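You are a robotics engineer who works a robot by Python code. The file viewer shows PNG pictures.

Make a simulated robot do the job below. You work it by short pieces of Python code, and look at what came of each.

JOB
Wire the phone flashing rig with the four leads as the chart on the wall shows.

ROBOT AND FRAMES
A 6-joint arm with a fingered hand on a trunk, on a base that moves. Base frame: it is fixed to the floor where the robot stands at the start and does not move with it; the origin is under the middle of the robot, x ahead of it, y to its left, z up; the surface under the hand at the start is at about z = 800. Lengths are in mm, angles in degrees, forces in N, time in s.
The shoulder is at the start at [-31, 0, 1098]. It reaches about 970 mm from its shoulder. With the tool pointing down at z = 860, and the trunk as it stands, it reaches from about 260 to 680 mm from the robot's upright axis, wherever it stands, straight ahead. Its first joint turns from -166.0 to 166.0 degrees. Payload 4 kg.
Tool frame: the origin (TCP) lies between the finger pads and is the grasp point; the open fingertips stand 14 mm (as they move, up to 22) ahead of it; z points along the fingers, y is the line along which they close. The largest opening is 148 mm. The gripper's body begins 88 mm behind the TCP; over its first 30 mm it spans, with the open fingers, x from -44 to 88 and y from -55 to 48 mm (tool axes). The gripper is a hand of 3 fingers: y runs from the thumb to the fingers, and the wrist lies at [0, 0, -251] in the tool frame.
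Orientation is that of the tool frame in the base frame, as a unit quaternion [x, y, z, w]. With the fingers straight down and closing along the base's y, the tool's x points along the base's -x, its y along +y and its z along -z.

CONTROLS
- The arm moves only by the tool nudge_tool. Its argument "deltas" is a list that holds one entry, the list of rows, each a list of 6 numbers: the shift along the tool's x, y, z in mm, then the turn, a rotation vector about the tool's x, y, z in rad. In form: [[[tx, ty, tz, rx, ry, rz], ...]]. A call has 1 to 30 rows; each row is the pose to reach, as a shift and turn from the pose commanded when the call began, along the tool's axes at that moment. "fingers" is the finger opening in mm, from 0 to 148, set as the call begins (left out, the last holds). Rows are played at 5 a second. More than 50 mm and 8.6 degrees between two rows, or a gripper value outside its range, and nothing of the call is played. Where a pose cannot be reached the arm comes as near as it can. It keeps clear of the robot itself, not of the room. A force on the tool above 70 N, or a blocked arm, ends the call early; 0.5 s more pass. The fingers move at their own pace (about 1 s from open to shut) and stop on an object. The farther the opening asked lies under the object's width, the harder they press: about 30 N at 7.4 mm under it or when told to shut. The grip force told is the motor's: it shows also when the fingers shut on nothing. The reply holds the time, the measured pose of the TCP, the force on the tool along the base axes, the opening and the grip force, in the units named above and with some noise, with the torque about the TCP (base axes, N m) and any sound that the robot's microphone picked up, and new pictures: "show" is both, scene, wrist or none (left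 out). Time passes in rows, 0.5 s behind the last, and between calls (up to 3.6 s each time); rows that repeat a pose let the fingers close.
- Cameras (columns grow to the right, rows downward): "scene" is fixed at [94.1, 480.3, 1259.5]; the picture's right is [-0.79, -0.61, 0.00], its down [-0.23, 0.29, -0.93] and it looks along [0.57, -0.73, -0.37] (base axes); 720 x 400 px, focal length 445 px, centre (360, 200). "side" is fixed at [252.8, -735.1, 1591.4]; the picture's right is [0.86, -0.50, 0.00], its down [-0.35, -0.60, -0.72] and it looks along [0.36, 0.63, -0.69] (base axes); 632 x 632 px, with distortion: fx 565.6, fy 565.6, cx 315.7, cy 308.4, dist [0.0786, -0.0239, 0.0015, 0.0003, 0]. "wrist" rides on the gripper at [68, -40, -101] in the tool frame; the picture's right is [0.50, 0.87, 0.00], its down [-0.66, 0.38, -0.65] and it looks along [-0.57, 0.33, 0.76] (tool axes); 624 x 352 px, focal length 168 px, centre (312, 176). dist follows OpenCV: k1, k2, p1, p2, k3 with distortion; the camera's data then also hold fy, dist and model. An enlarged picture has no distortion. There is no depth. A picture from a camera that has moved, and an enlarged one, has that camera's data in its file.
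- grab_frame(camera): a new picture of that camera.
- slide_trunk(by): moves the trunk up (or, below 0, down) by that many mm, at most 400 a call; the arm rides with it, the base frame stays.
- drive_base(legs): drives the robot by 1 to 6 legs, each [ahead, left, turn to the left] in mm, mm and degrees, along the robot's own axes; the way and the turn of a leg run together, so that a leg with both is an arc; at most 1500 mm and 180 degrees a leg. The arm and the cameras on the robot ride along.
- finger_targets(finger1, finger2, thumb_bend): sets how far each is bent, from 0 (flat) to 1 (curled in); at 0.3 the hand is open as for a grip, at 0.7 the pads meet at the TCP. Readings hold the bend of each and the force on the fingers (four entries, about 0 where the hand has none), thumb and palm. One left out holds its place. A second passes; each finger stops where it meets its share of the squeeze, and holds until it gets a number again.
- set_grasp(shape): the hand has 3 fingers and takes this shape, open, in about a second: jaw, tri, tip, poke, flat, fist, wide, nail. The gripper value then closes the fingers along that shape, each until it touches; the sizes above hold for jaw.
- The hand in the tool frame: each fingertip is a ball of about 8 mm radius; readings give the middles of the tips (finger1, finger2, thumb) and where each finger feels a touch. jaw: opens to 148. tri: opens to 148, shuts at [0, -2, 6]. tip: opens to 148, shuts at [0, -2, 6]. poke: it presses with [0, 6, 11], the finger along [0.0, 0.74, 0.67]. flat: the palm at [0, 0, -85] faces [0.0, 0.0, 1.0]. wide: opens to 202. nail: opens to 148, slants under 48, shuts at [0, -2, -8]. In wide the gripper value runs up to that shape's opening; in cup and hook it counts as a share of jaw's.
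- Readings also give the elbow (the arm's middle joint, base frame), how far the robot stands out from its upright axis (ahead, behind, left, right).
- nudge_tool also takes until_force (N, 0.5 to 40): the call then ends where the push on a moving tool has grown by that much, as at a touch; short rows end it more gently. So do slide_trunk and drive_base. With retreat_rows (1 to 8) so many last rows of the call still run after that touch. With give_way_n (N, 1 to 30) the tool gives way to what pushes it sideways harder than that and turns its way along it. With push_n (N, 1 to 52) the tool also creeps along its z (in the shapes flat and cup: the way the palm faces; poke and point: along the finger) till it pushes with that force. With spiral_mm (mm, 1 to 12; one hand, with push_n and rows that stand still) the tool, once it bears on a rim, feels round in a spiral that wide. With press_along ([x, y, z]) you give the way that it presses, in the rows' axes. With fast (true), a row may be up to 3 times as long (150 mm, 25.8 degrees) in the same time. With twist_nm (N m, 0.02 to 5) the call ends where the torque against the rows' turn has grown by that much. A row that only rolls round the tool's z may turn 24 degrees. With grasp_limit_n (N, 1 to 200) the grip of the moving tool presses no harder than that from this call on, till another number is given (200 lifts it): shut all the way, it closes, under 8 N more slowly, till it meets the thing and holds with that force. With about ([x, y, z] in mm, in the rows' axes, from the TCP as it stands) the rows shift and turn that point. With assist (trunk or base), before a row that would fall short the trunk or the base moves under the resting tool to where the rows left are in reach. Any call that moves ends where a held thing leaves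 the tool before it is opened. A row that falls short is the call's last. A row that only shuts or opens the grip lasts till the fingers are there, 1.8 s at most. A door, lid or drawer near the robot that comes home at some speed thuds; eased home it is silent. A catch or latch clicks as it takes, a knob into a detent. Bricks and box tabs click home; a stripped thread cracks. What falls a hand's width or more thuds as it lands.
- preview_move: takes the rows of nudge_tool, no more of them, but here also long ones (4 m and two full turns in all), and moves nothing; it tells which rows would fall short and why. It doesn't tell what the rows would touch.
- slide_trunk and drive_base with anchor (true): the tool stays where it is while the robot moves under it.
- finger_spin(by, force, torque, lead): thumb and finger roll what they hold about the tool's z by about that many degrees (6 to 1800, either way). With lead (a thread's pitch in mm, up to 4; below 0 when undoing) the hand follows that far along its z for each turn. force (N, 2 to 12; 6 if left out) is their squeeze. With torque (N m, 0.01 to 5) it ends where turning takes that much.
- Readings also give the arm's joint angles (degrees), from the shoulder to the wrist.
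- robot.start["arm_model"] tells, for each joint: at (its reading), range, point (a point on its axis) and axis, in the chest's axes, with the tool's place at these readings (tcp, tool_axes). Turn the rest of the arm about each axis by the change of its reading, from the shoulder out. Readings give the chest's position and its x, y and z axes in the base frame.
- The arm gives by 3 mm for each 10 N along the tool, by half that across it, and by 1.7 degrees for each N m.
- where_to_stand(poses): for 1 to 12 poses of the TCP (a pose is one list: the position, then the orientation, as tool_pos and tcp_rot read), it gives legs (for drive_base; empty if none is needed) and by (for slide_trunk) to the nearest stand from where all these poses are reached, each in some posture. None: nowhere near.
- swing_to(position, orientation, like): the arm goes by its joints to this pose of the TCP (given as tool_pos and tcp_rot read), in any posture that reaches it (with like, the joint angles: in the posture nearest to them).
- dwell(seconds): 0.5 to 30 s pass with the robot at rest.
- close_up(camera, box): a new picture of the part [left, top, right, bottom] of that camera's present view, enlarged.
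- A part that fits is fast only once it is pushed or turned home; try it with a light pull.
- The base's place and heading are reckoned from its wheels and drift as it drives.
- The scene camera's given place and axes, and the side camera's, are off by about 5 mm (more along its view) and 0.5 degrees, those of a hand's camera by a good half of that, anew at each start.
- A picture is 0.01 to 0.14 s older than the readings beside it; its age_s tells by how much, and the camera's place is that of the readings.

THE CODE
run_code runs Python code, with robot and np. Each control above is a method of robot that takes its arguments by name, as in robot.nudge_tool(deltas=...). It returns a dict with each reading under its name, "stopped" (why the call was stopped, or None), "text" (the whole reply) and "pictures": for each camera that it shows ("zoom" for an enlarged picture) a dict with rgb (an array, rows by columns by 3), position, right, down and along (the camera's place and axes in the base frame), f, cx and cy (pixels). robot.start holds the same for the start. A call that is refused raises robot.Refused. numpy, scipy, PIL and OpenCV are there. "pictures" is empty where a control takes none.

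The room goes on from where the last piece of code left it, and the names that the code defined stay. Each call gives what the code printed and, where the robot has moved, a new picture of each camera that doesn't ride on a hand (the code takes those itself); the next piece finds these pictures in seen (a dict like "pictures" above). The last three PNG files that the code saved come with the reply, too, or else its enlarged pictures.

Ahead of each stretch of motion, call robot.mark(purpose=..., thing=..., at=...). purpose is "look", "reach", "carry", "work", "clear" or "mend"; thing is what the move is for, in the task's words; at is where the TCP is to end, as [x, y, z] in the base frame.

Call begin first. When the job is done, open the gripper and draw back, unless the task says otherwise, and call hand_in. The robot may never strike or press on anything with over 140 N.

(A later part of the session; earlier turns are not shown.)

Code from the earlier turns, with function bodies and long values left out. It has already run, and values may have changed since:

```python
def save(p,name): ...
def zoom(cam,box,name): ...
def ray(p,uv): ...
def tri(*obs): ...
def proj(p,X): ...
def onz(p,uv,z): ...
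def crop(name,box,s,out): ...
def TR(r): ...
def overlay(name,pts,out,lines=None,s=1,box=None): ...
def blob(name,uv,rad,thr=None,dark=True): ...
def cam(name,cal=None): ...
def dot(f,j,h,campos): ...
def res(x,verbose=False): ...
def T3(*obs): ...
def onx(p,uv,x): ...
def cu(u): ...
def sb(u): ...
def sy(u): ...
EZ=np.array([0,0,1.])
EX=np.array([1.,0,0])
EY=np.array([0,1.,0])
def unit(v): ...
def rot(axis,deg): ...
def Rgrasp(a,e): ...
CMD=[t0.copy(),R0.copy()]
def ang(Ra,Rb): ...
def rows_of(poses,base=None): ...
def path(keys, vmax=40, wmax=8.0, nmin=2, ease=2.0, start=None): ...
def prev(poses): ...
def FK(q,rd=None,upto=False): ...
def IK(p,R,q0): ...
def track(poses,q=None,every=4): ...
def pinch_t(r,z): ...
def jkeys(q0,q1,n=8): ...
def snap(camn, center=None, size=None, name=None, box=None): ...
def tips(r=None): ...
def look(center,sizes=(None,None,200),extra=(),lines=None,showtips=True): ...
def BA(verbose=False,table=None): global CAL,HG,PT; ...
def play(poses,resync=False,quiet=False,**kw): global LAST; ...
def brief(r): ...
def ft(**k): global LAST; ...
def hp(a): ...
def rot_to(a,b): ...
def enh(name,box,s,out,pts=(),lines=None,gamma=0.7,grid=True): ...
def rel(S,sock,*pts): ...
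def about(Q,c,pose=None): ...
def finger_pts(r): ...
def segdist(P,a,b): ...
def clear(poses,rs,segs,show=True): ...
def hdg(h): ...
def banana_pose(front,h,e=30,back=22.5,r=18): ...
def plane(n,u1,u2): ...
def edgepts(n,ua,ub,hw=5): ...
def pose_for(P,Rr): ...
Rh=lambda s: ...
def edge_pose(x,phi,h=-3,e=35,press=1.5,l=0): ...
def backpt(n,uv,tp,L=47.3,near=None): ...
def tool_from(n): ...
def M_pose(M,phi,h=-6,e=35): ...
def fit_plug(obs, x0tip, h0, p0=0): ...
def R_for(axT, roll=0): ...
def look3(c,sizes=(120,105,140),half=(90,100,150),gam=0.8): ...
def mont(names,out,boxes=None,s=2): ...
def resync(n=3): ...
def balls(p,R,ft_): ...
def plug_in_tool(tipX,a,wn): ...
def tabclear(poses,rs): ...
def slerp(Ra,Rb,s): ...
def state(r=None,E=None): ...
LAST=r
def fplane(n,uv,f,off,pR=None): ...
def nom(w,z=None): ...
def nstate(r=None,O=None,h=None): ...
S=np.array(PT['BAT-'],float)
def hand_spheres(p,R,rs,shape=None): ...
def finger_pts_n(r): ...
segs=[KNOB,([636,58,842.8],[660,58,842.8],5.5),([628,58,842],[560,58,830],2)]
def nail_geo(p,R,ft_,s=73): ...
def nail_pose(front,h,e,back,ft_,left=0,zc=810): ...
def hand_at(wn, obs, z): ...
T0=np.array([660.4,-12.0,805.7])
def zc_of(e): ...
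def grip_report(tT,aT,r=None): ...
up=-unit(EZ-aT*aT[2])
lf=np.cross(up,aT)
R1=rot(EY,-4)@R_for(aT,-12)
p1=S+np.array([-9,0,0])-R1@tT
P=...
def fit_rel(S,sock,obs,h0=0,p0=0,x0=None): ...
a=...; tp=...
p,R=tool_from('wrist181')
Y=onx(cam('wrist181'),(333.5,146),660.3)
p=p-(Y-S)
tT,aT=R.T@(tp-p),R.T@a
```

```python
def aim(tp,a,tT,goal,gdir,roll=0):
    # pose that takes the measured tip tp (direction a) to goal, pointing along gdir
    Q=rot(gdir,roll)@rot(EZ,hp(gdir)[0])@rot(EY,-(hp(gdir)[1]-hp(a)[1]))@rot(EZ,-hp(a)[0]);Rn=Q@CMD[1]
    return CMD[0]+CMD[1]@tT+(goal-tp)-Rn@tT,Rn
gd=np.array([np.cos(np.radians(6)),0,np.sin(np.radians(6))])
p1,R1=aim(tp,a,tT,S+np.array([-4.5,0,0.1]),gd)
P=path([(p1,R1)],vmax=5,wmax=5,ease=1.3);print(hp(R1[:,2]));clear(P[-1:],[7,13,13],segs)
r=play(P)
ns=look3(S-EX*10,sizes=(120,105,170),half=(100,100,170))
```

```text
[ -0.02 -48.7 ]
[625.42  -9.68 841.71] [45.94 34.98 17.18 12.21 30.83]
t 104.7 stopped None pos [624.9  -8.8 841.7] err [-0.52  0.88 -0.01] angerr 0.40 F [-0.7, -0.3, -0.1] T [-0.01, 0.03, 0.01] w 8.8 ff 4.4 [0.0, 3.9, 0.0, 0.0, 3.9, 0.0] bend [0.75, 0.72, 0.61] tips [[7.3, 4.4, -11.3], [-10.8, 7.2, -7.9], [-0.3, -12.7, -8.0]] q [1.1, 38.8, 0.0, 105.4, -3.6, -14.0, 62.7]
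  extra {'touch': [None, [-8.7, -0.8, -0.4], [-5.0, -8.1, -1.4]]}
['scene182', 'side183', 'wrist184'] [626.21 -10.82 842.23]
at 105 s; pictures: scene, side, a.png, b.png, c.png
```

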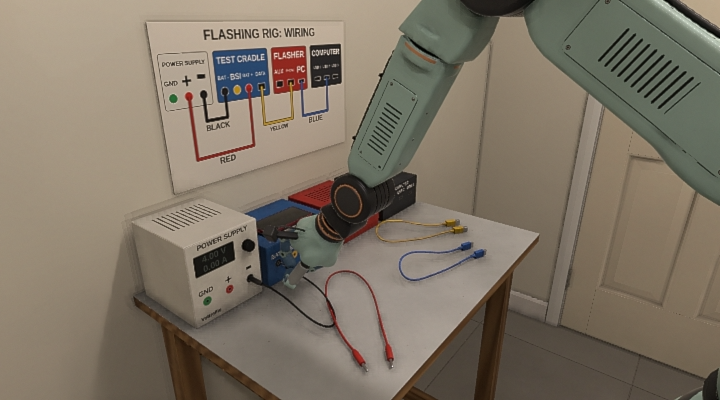

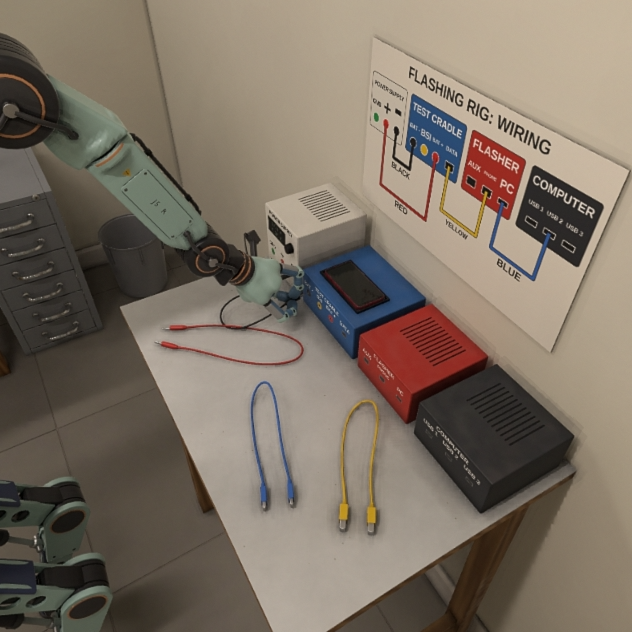

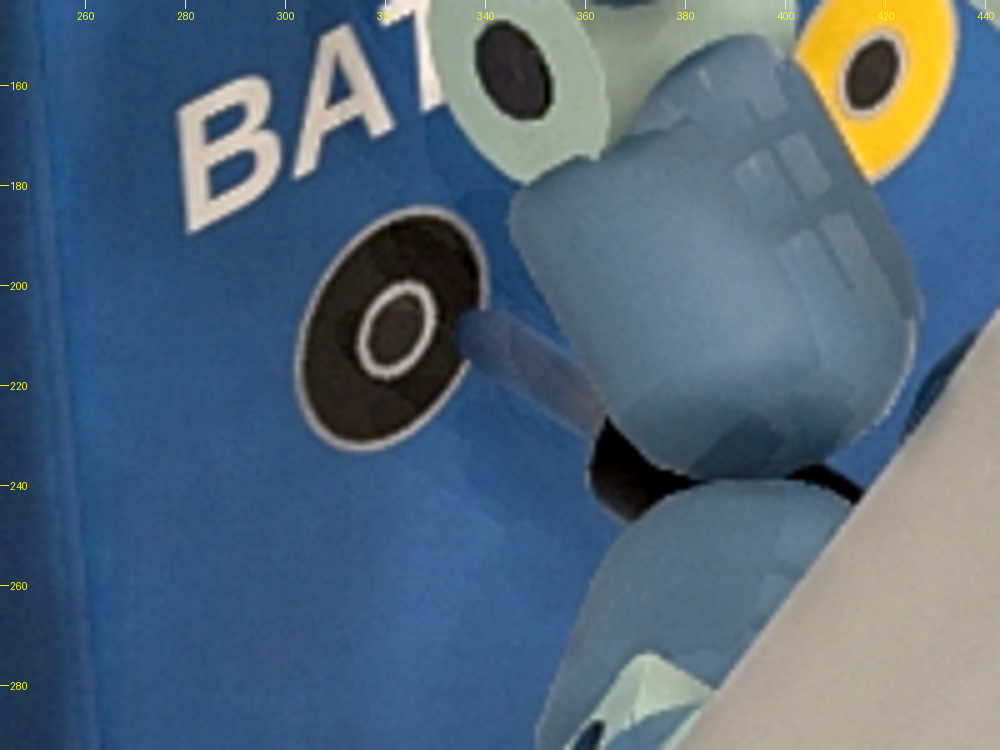

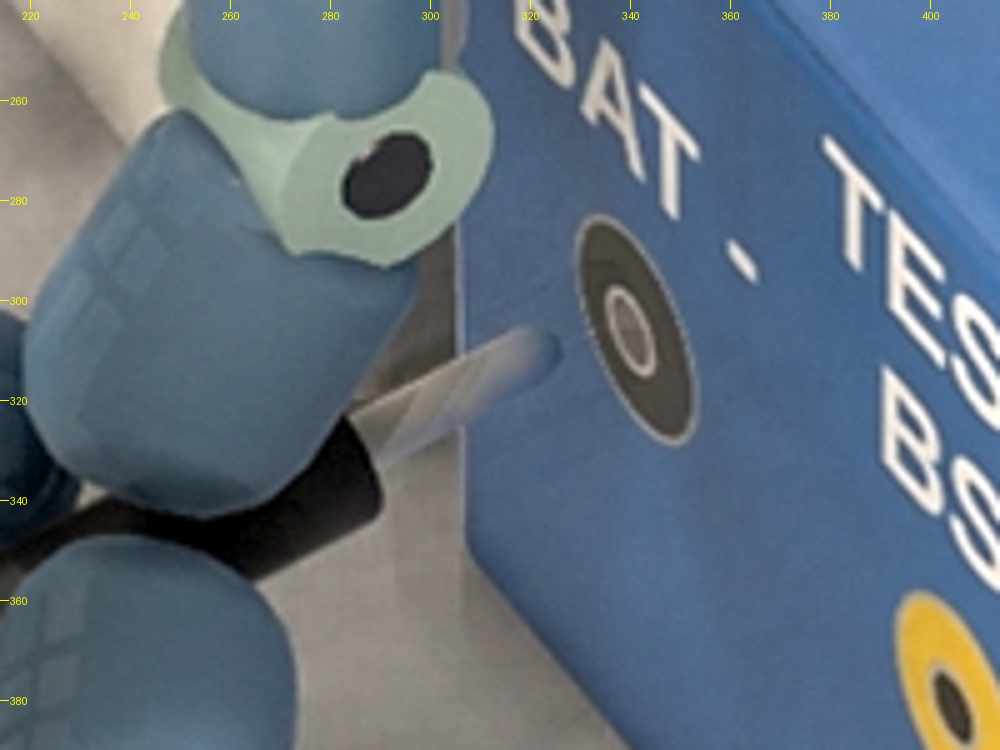

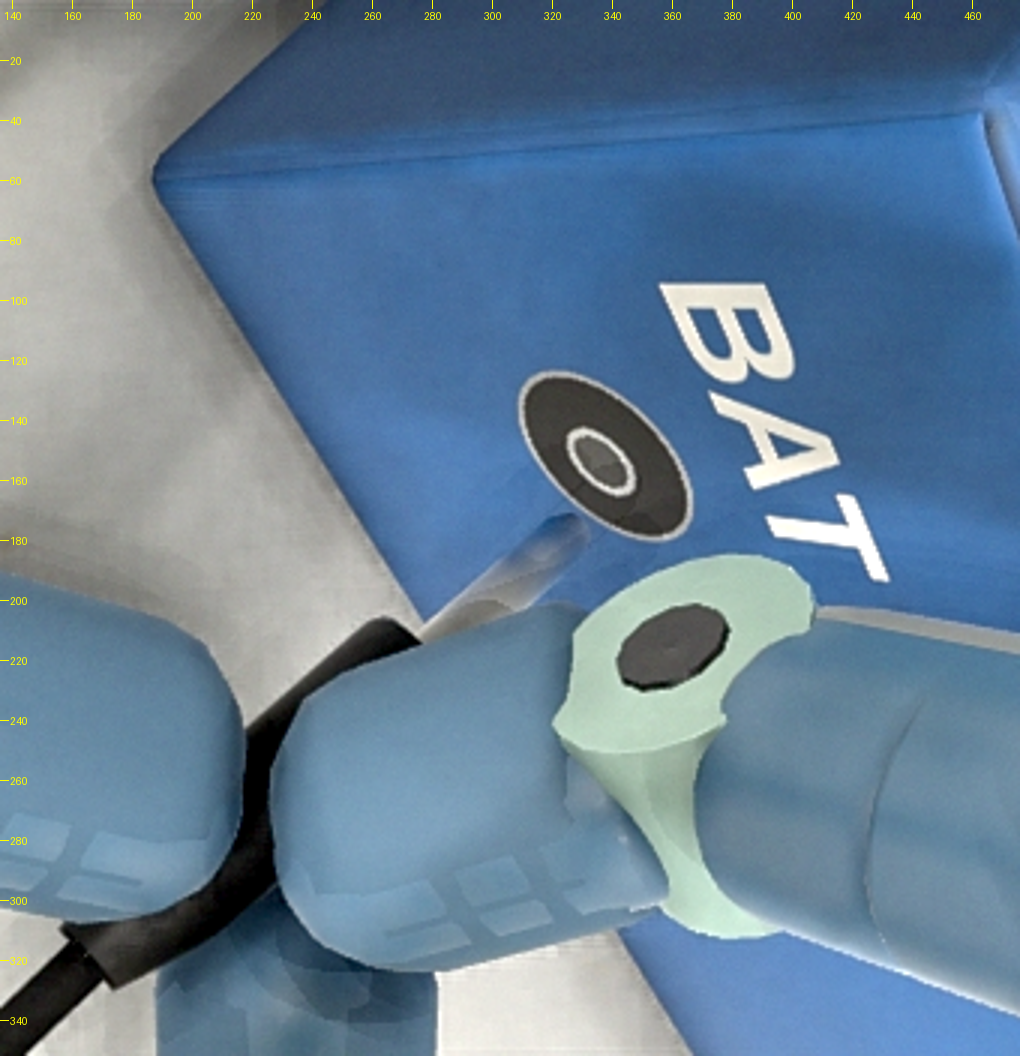

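```python
tp,a=fit_rel(S,[('scene182',(322,209)),('side183',(340,306.3)),('wrist184',(336,153.5))],
 [('scene182',(335.5,207.5),0),('scene182',(369,231),15),('side183',(326,308.5),0),('side183',(284.5,330),15),('wrist184',(330,173),0),('wrist184',(278,218.5),15),('wrist184',(166,318.5),47.3)])
p,R=tool_from('wrist184');Y=onx(cam('wrist184'),(336,153.5),660.3);print('wrist-seen socket',Y-S);p=p-(Y-S);print(p,CMD[0])
tT,aT=R.T@(tp-p),R.T@a;print('tip in tool',tT,'axis',aT,'off z %.1f'%np.degrees(np.arccos(aT[2])),'toward',np.degrees(np.arctan2(aT[1],aT[0])))
grip_report(tT,aT)
```

```text
tip [654.8  -10.19 844.96] heading/pitch [ 0.61 10.62] res [-0.53 -0.12 -0.25 -1.56  0.28 -0.61  2.92 -0.3  -1.23  0.19 -0.22  0.05 -1.54  0.87]
rel [-5.5  -0.57  2.25]
wrist-seen socket [ 0.   -0.34  0.31]
[626.21 -10.48 841.92] [625.42  -9.68 841.71]
tip in tool [20.58 11.56 16.42] axis [0.75 0.42 0.5 ] off z 59.7 toward 29.342234503133128
0 ball [-25.1  -0.3  18.4] joint [-12.1  -0.5  32.5] c1 [-28.6  -5.2   6.6] c2 [-28.5   4.8   6.6] touch None
1 ball [-39.3 -13.9   6.2] joint [-50.2 -29.7   6.3] c1 [-34.8  -3.7  -1. ] c2 [-27.4  -8.8   3.3] touch [-35.8  -3.6  -1.4]
2 ball [-39.8  13.3   6. ] joint [-50.4  29.3   6.3] c1 [-28.    7.9   3. ] c2 [-35.6   3.   -1.3] touch [-36.6   4.6  -0.7]
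at 105 s; pictures: none, as the robot has not moved
```

```python
robot.mark(purpose='work',thing='black lead: push the plug into the cradle BAT- socket',at=[640,-10,845])
L=35.5;Cp=tT-L*aT;Ra=CMD[1].copy()
Cw=tp-L*a;Cc=CMD[0]+Ra@Cp;dC=Cc-Cw     # commanded minus true
def lever_pose(depth,gam,tilt,dz=0):
    g=np.radians(gam);C=S+np.array([depth-L*np.cos(g),0,-L*np.sin(g)+dz])+dC-np.array([0,L*a[1],0])*min(gam/10,1)
    Rr=rot(EY,-tilt)@Ra;return C-Rr@Cp,Rr
P=[lever_pose(-3.5,11,0,0.6),lever_pose(-0.5,11,0,0.1),lever_pose(2,11,0,0.1),lever_pose(3.3,8,1),lever_pose(4.8,4.5,3),lever_pose(6.3,2,5.5),lever_pose(8,0.5,8)]
clear(P,[8,13,13],segs)
r=play(P,until_force=6)
print(r.get('touch'))
ns=look3(S-EX*10,sizes=(120,105,170),half=(100,100,170))
```

```text
[627.45  -9.11 839.84] [44.95 33.33 15.17  9.48 28.96]
[630.45  -9.11 839.34] [44.46 31.52 14.44  6.48 28.46]
[632.95  -9.11 839.34] [44.11 30.09 14.13  3.98 28.46]
[633.88  -9.04 841.18] [43.84 29.41 14.68  3.58 29.91]
[635.02  -8.91 843.55] [43.66 28.61 14.96  3.52 31.5 ]
[636.25  -8.82 845.36] [43.75 27.84 14.53  3.64 32.34]
[637.75  -8.76 846.54] [43.93 26.99 13.64  3.52 32.55]
t 106.7 stopped None pos [638.3  -9.1 847.5] err [ 0.55 -0.34  0.96] angerr 0.25 F [-3.3, -0.2, -1.0] T [0.01, 0.01, 0.0] w 8.0 ff 7.8 [0.0, 6.9, 0.1, 0.0, 6.4, 0.1] bend [0.76, 0.72, 0.61] tips [[5.6, 3.2, -11.0], [-11.9, 6.3, -8.8], [-0.3, -12.7, -8.0]] q [0.9, 40.3, 0.0, 107.5, -1.7, -25.7, 61.0]
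  extra {'touch': [None, [-9.2, 0.2, -3.4], [-4.4, -7.8, -3.3]]}
[None, [-9.2, 0.2, -3.4], [-4.4, -7.8, -3.3]]
['scene185', 'side186', 'wrist187'] [638.87  -9.36 846.5 ]
at 107 s; pictures: scene, side, a.png, b.png, c.png
```

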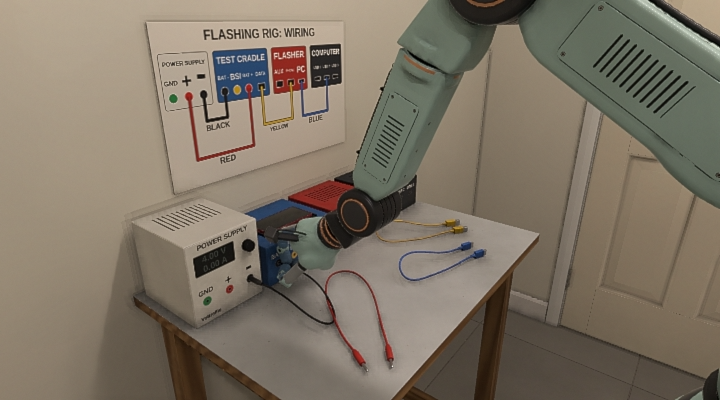

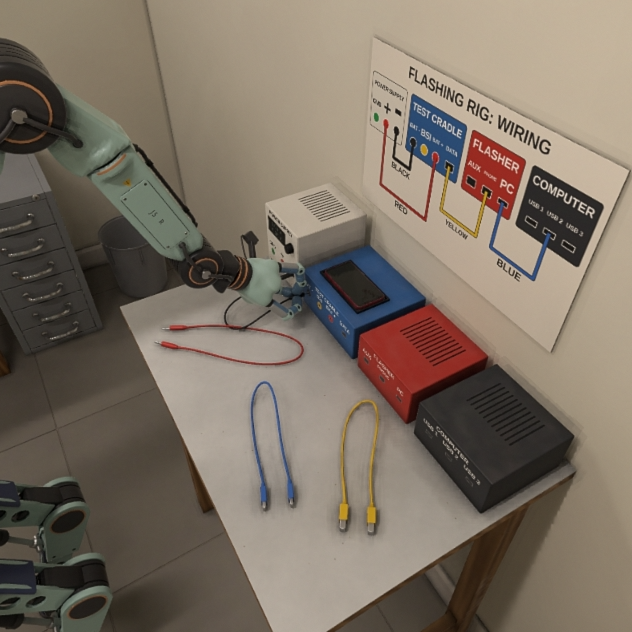

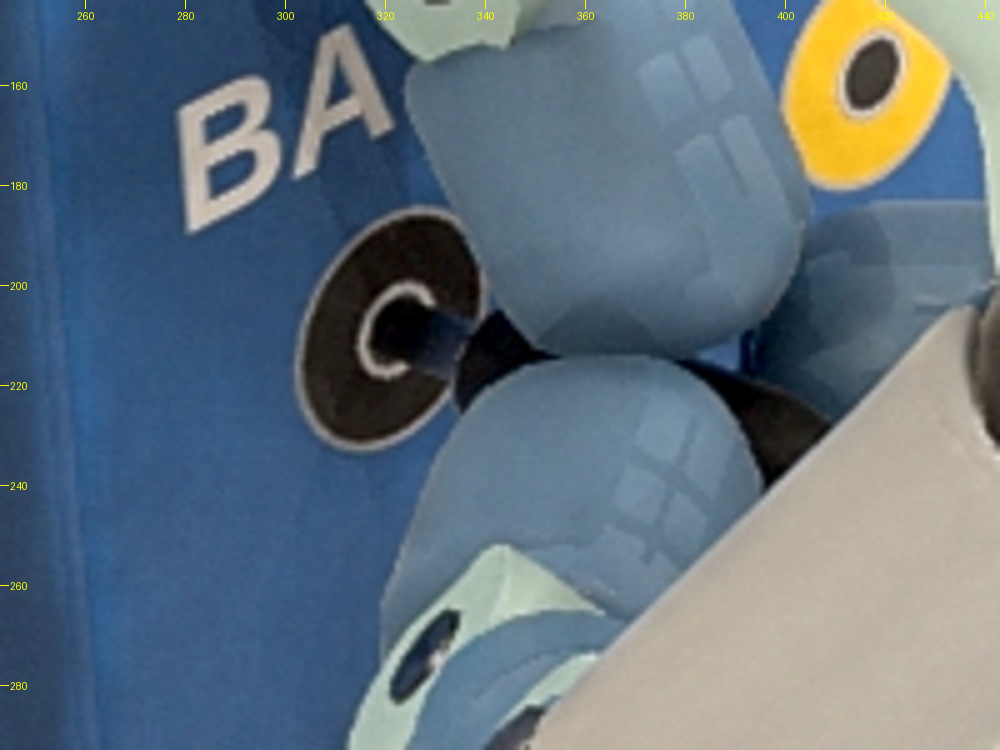

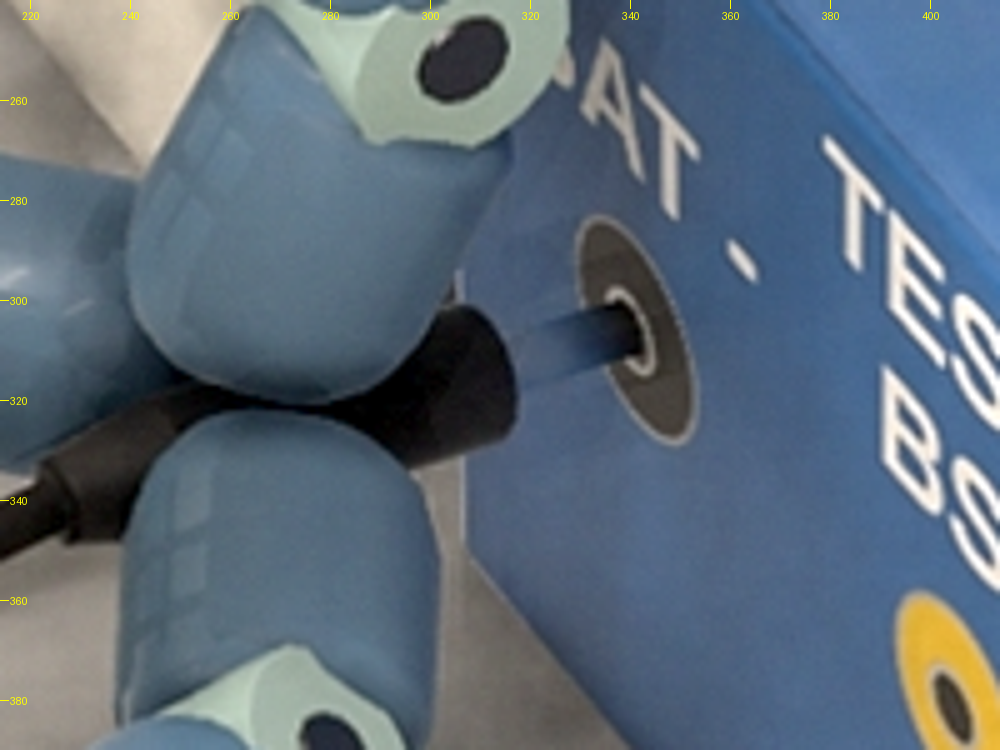

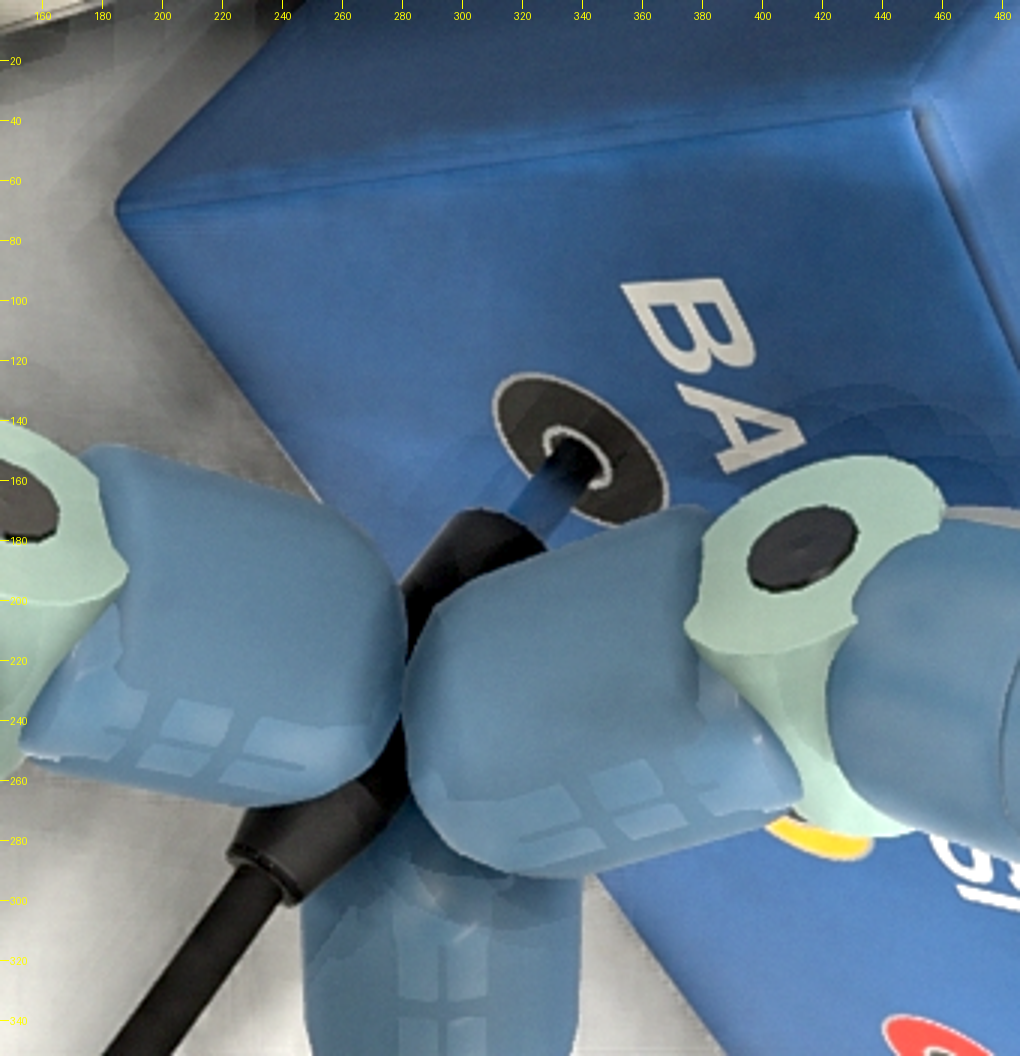

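```python
P=[lever_pose(8.3,0.5,10,-.2),lever_pose(9.5,0.5,13.5,-.3),lever_pose(11.2,0.5,17,-.3),lever_pose(13,0.5,20,-.3),lever_pose(14.7,0.5,22,-.3)]
clear(P,[5,12,12],segs)
r=play(P,fingers=3.3,until_force=9)
print(r.get('touch'),r['text'][-200:])
ns=look3(S-EX*10,sizes=(120,105,170),half=(100,100,170))
```

```text
[637.89  -8.76 846.53] [44.78 27.45 13.16  6.45 32.14]
[638.8   -8.76 846.77] [45.6  26.93 11.35  7.38 31.06]
[640.19  -8.76 847.08] [46.39 26.18  9.76  7.84 30.08]
[641.71  -8.76 847.33] [47.02 25.25  8.61  7.91 29.25]
[643.22  -8.76 847.49] [47.28 24.41  7.97  7.46 28.69]
t 108.3 stopped None pos [641.9  -8.5 846.6] err [-1.32  0.26 -0.89] angerr 0.67 F [-5.4, -0.9, -2.3] T [-0.01, 0.07, 0.04] w 7.0 ff 14.8 [7.7, 15.2, 0.0, 0.0, 16.1, 0.0] bend [0.78, 0.72, 0.61] tips [[3.5, 2.4, -12.4], [-11.2, 5.7, -8.7], [-0.2, -11.5, -8.2]] q [0.9, 45.5, 0.0, 111.0, -0.7, -48.0, 60.1]
  extra {'touch': [[-2.5, -2.2, -6.9], [-9.5, 0.4, -2.6], [-3.8, -7.4, -3.4]]}
[[-2.5, -2.2, -6.9], [-9.5, 0.4, -2.6], [-3.8, -7.4, -3.4]]  67.0]
robot x, y, heading: [1.5, 1.9, -0.0]
stands out: [652.0, 293.0, 357.0, 260.0]
chest position: [-61.5, -0.1, 1103.4]
chest axes: [[0.9881, 0.0, -0.1538], [0.0, 1.0, 0.0], [0.1538, 0.0, 0.9881]]
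['scene188', 'side189', 'wrist190'] [641.77 -10.32 845.82]
at 108 s; pictures: scene, side, a.png, b.png, c.png
```

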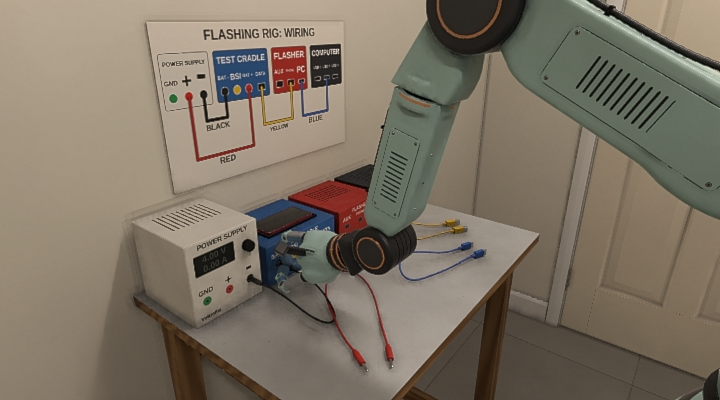

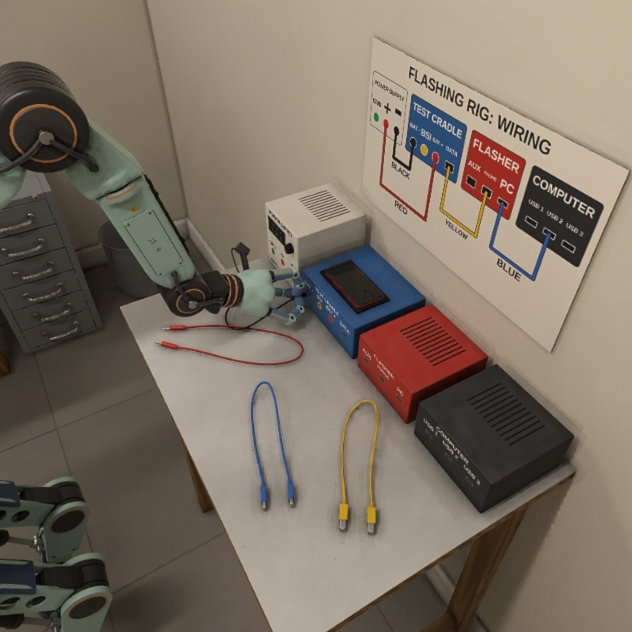

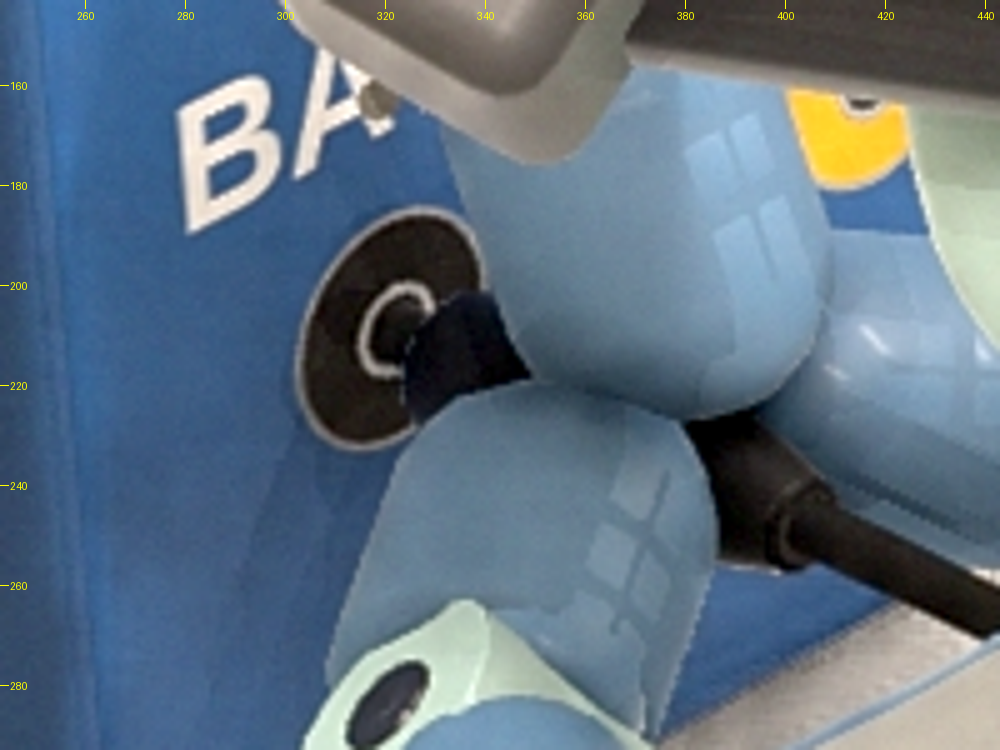

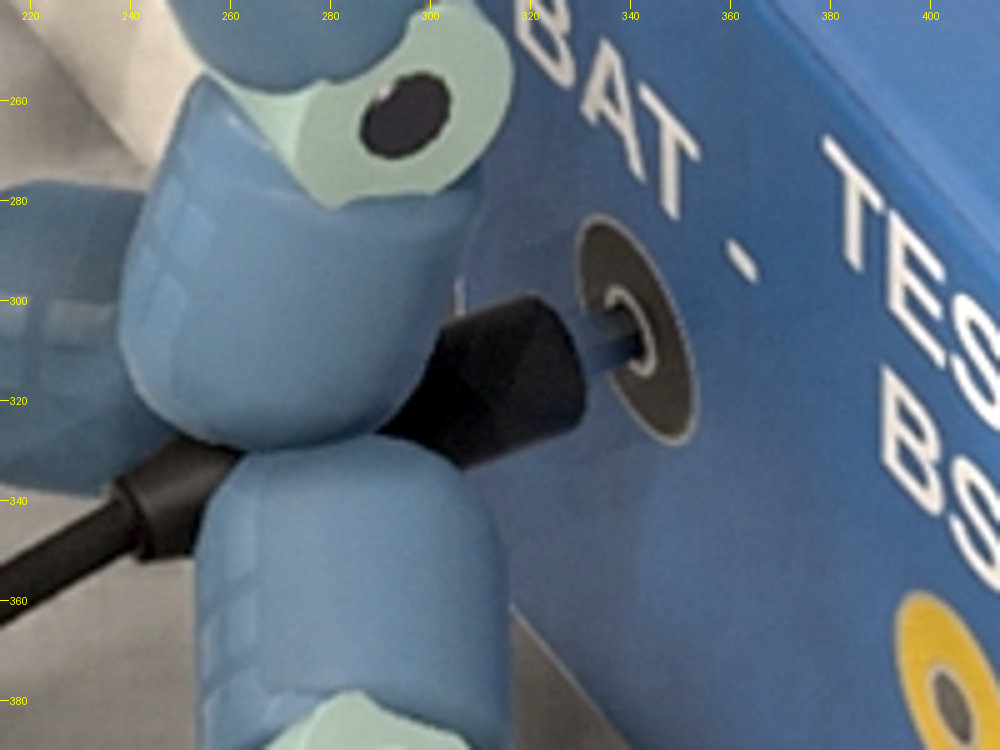

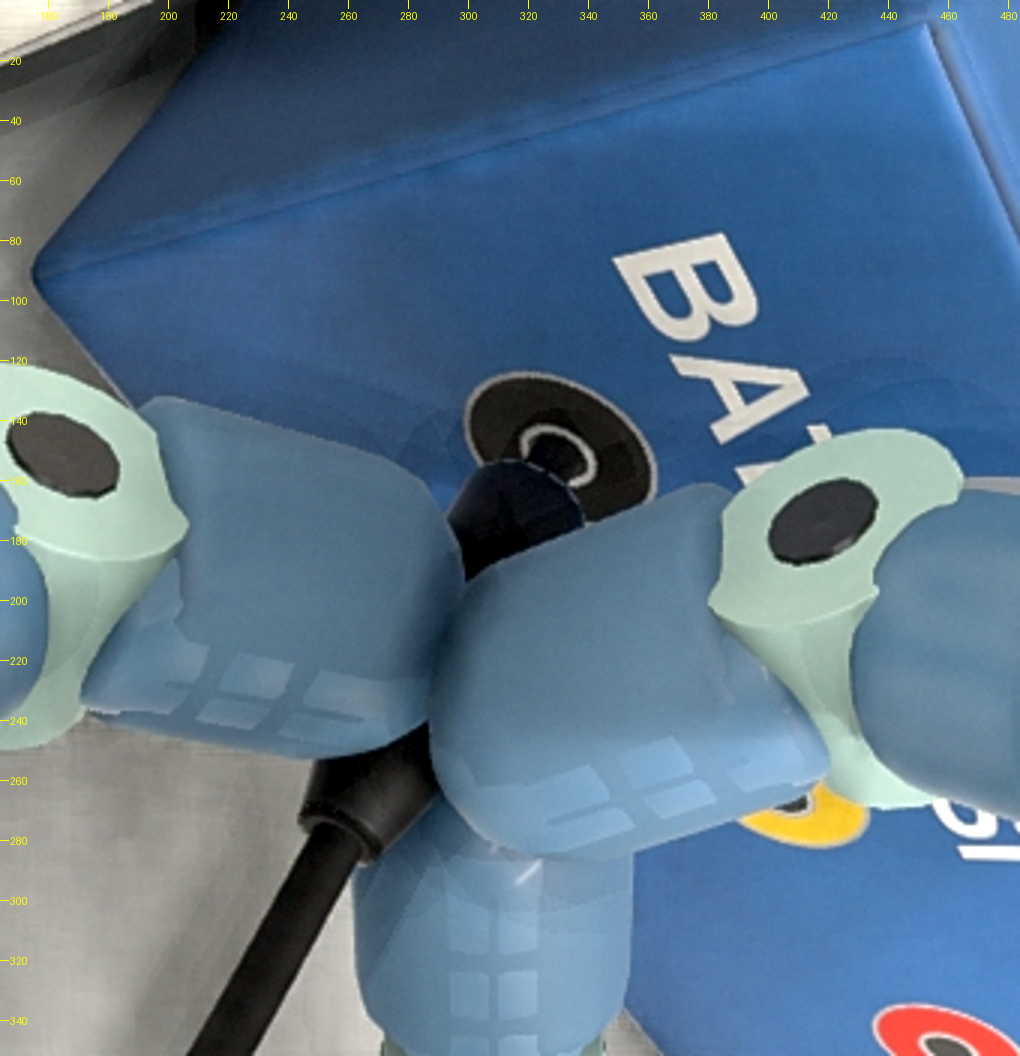

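```python
P=[lever_pose(d,0.5,t,-.8) for d,t in ((16.2,22.6),(17.8,23.2),(19.4,23.8),(21,24),(22.4,24),(23.6,24))]
r=play(P,until_force=10)
print(r.get('touch'),r['text'][-200:])
ns=look3(S-EX*10,sizes=(120,105,170),half=(100,100,170))
```

```text
t 109.9 stopped None pos [648.3  -6.6 847. ] err [-3.62  2.16 -0.14] angerr 0.74 F [-8.8, -1.4, -2.0] T [0.02, 0.11, -0.01] w 7.0 ff 15.6 [9.1, 16.3, 0.0, 0.0, 14.6, 0.0] bend [0.78, 0.72, 0.61] tips [[3.9, 1.3, -14.7], [-11.9, 6.6, -7.8], [-0.2, -11.5, -8.2]] q [0.8, 46.6, 0.0, 109.9, -0.7, -50.0, 60.4]
  extra {'touch': [[-3.3, -2.0, -6.4], [-9.1, -0.9, -3.6], [-4.0, -6.1, -3.3]], 'heard': 'snap'}
[[-3.3, -2.0, -6.4], [-9.1, -0.9, -3.6], [-4.0, -6.1, -3.3]] heading: [1.5, 1.9, -0.0]
stands out: [657.0, 293.0, 357.0, 260.0]
chest position: [-61.7, -0.2, 1103.4]
chest axes: [[0.9881, 0.0, -0.1536], [0.0, 1.0, 0.0001], [0.1536, -0.0001, 0.9881]]
heard: snap
['scene191', 'side192', 'wrist193'] [650.07 -10.21 846.13]
at 110 s; pictures: scene, side, a.png, b.png, c.png
```

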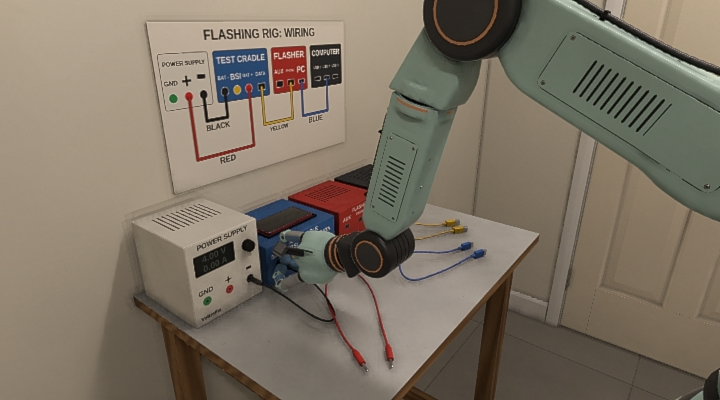

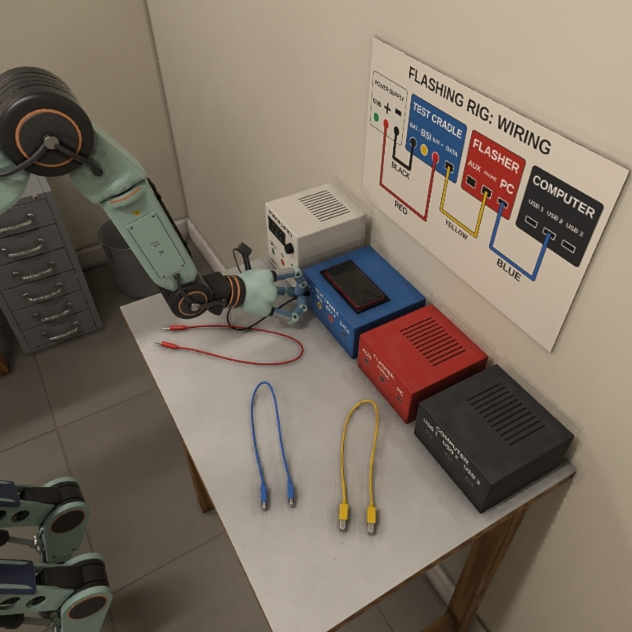

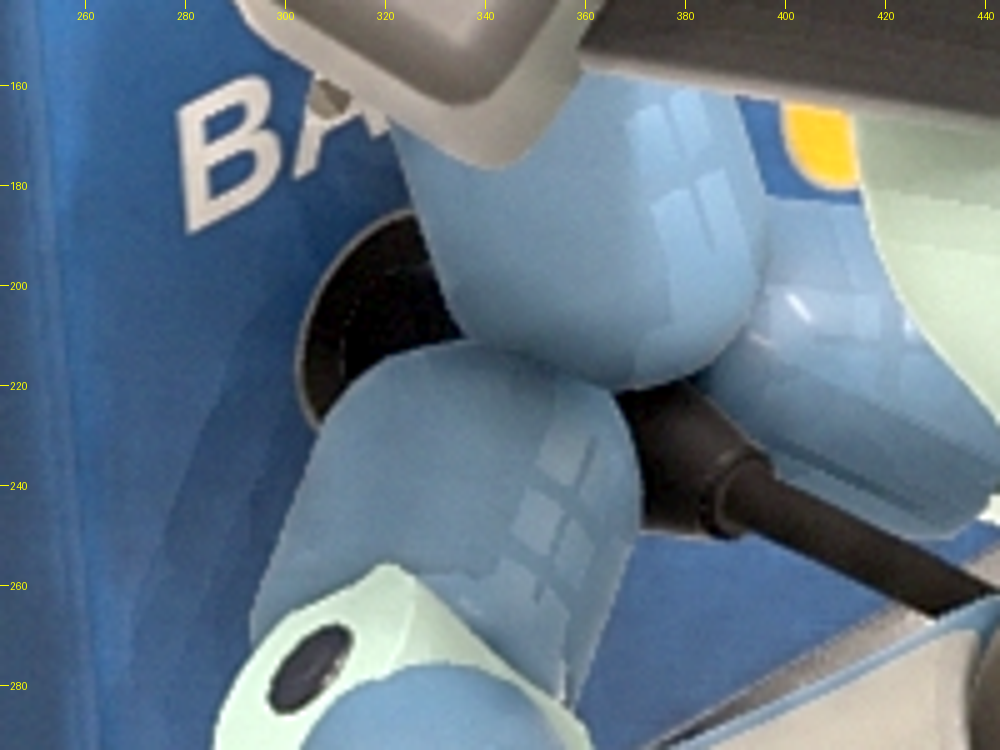

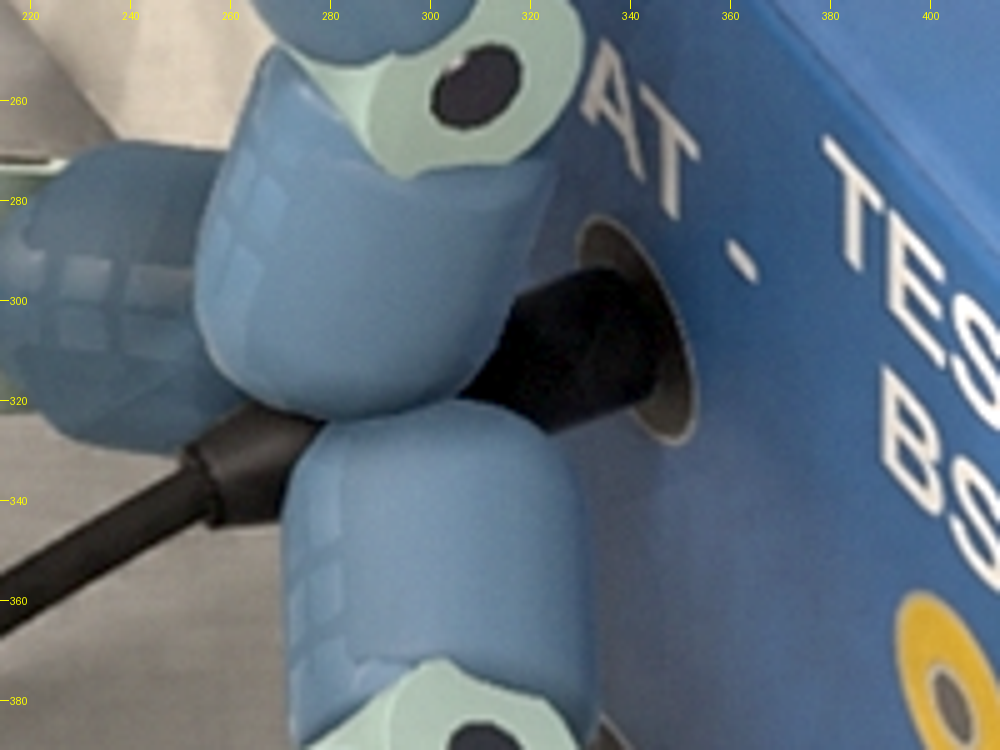

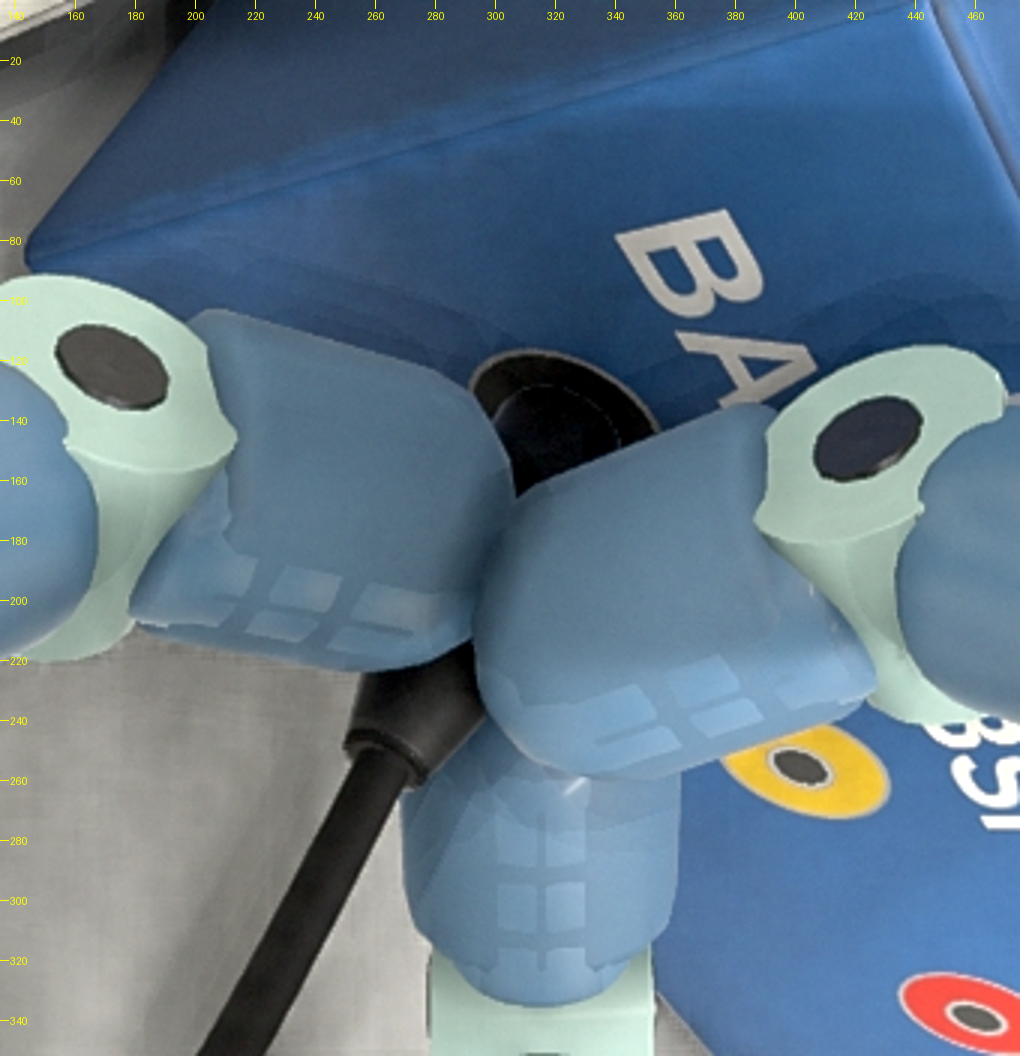

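```python
c0=CMD[0].copy();Rr=CMD[1].copy()
r=play([(c0-EX*x-EZ*z,Rr) for x,z in ((3,.4),(6,.8),(7.4,.8))])
ns=look3(S-EX*10,sizes=(120,105,170),half=(100,100,170))
```

```text
t 111.0 stopped None pos [646.7  -8.3 845.6] err [ 2.18  0.46 -0.74] angerr 0.52 F [2.6, -0.9, -0.3] T [0.02, 0.03, -0.03] w 6.1 ff 11.2 [3.4, 9.0, 0.1, 0.0, 8.0, 0.0] bend [0.77, 0.72, 0.61] tips [[2.9, 3.1, -11.6], [-10.6, 7.3, -7.0], [-0.2, -11.5, -8.2]] q [0.8, 46.7, 0.0, 110.5, -0.8, -51.0, 60.5]
  extra {'touch': [[-2.3, -1.2, -6.8], [-9.1, 1.5, -3.1], [-3.9, -6.6, -3.9]]}
['scene194', 'side195', 'wrist196'] [646.77  -8.32 846.36]
at 111 s; pictures: scene, side, a.png, b.png, c.png
```

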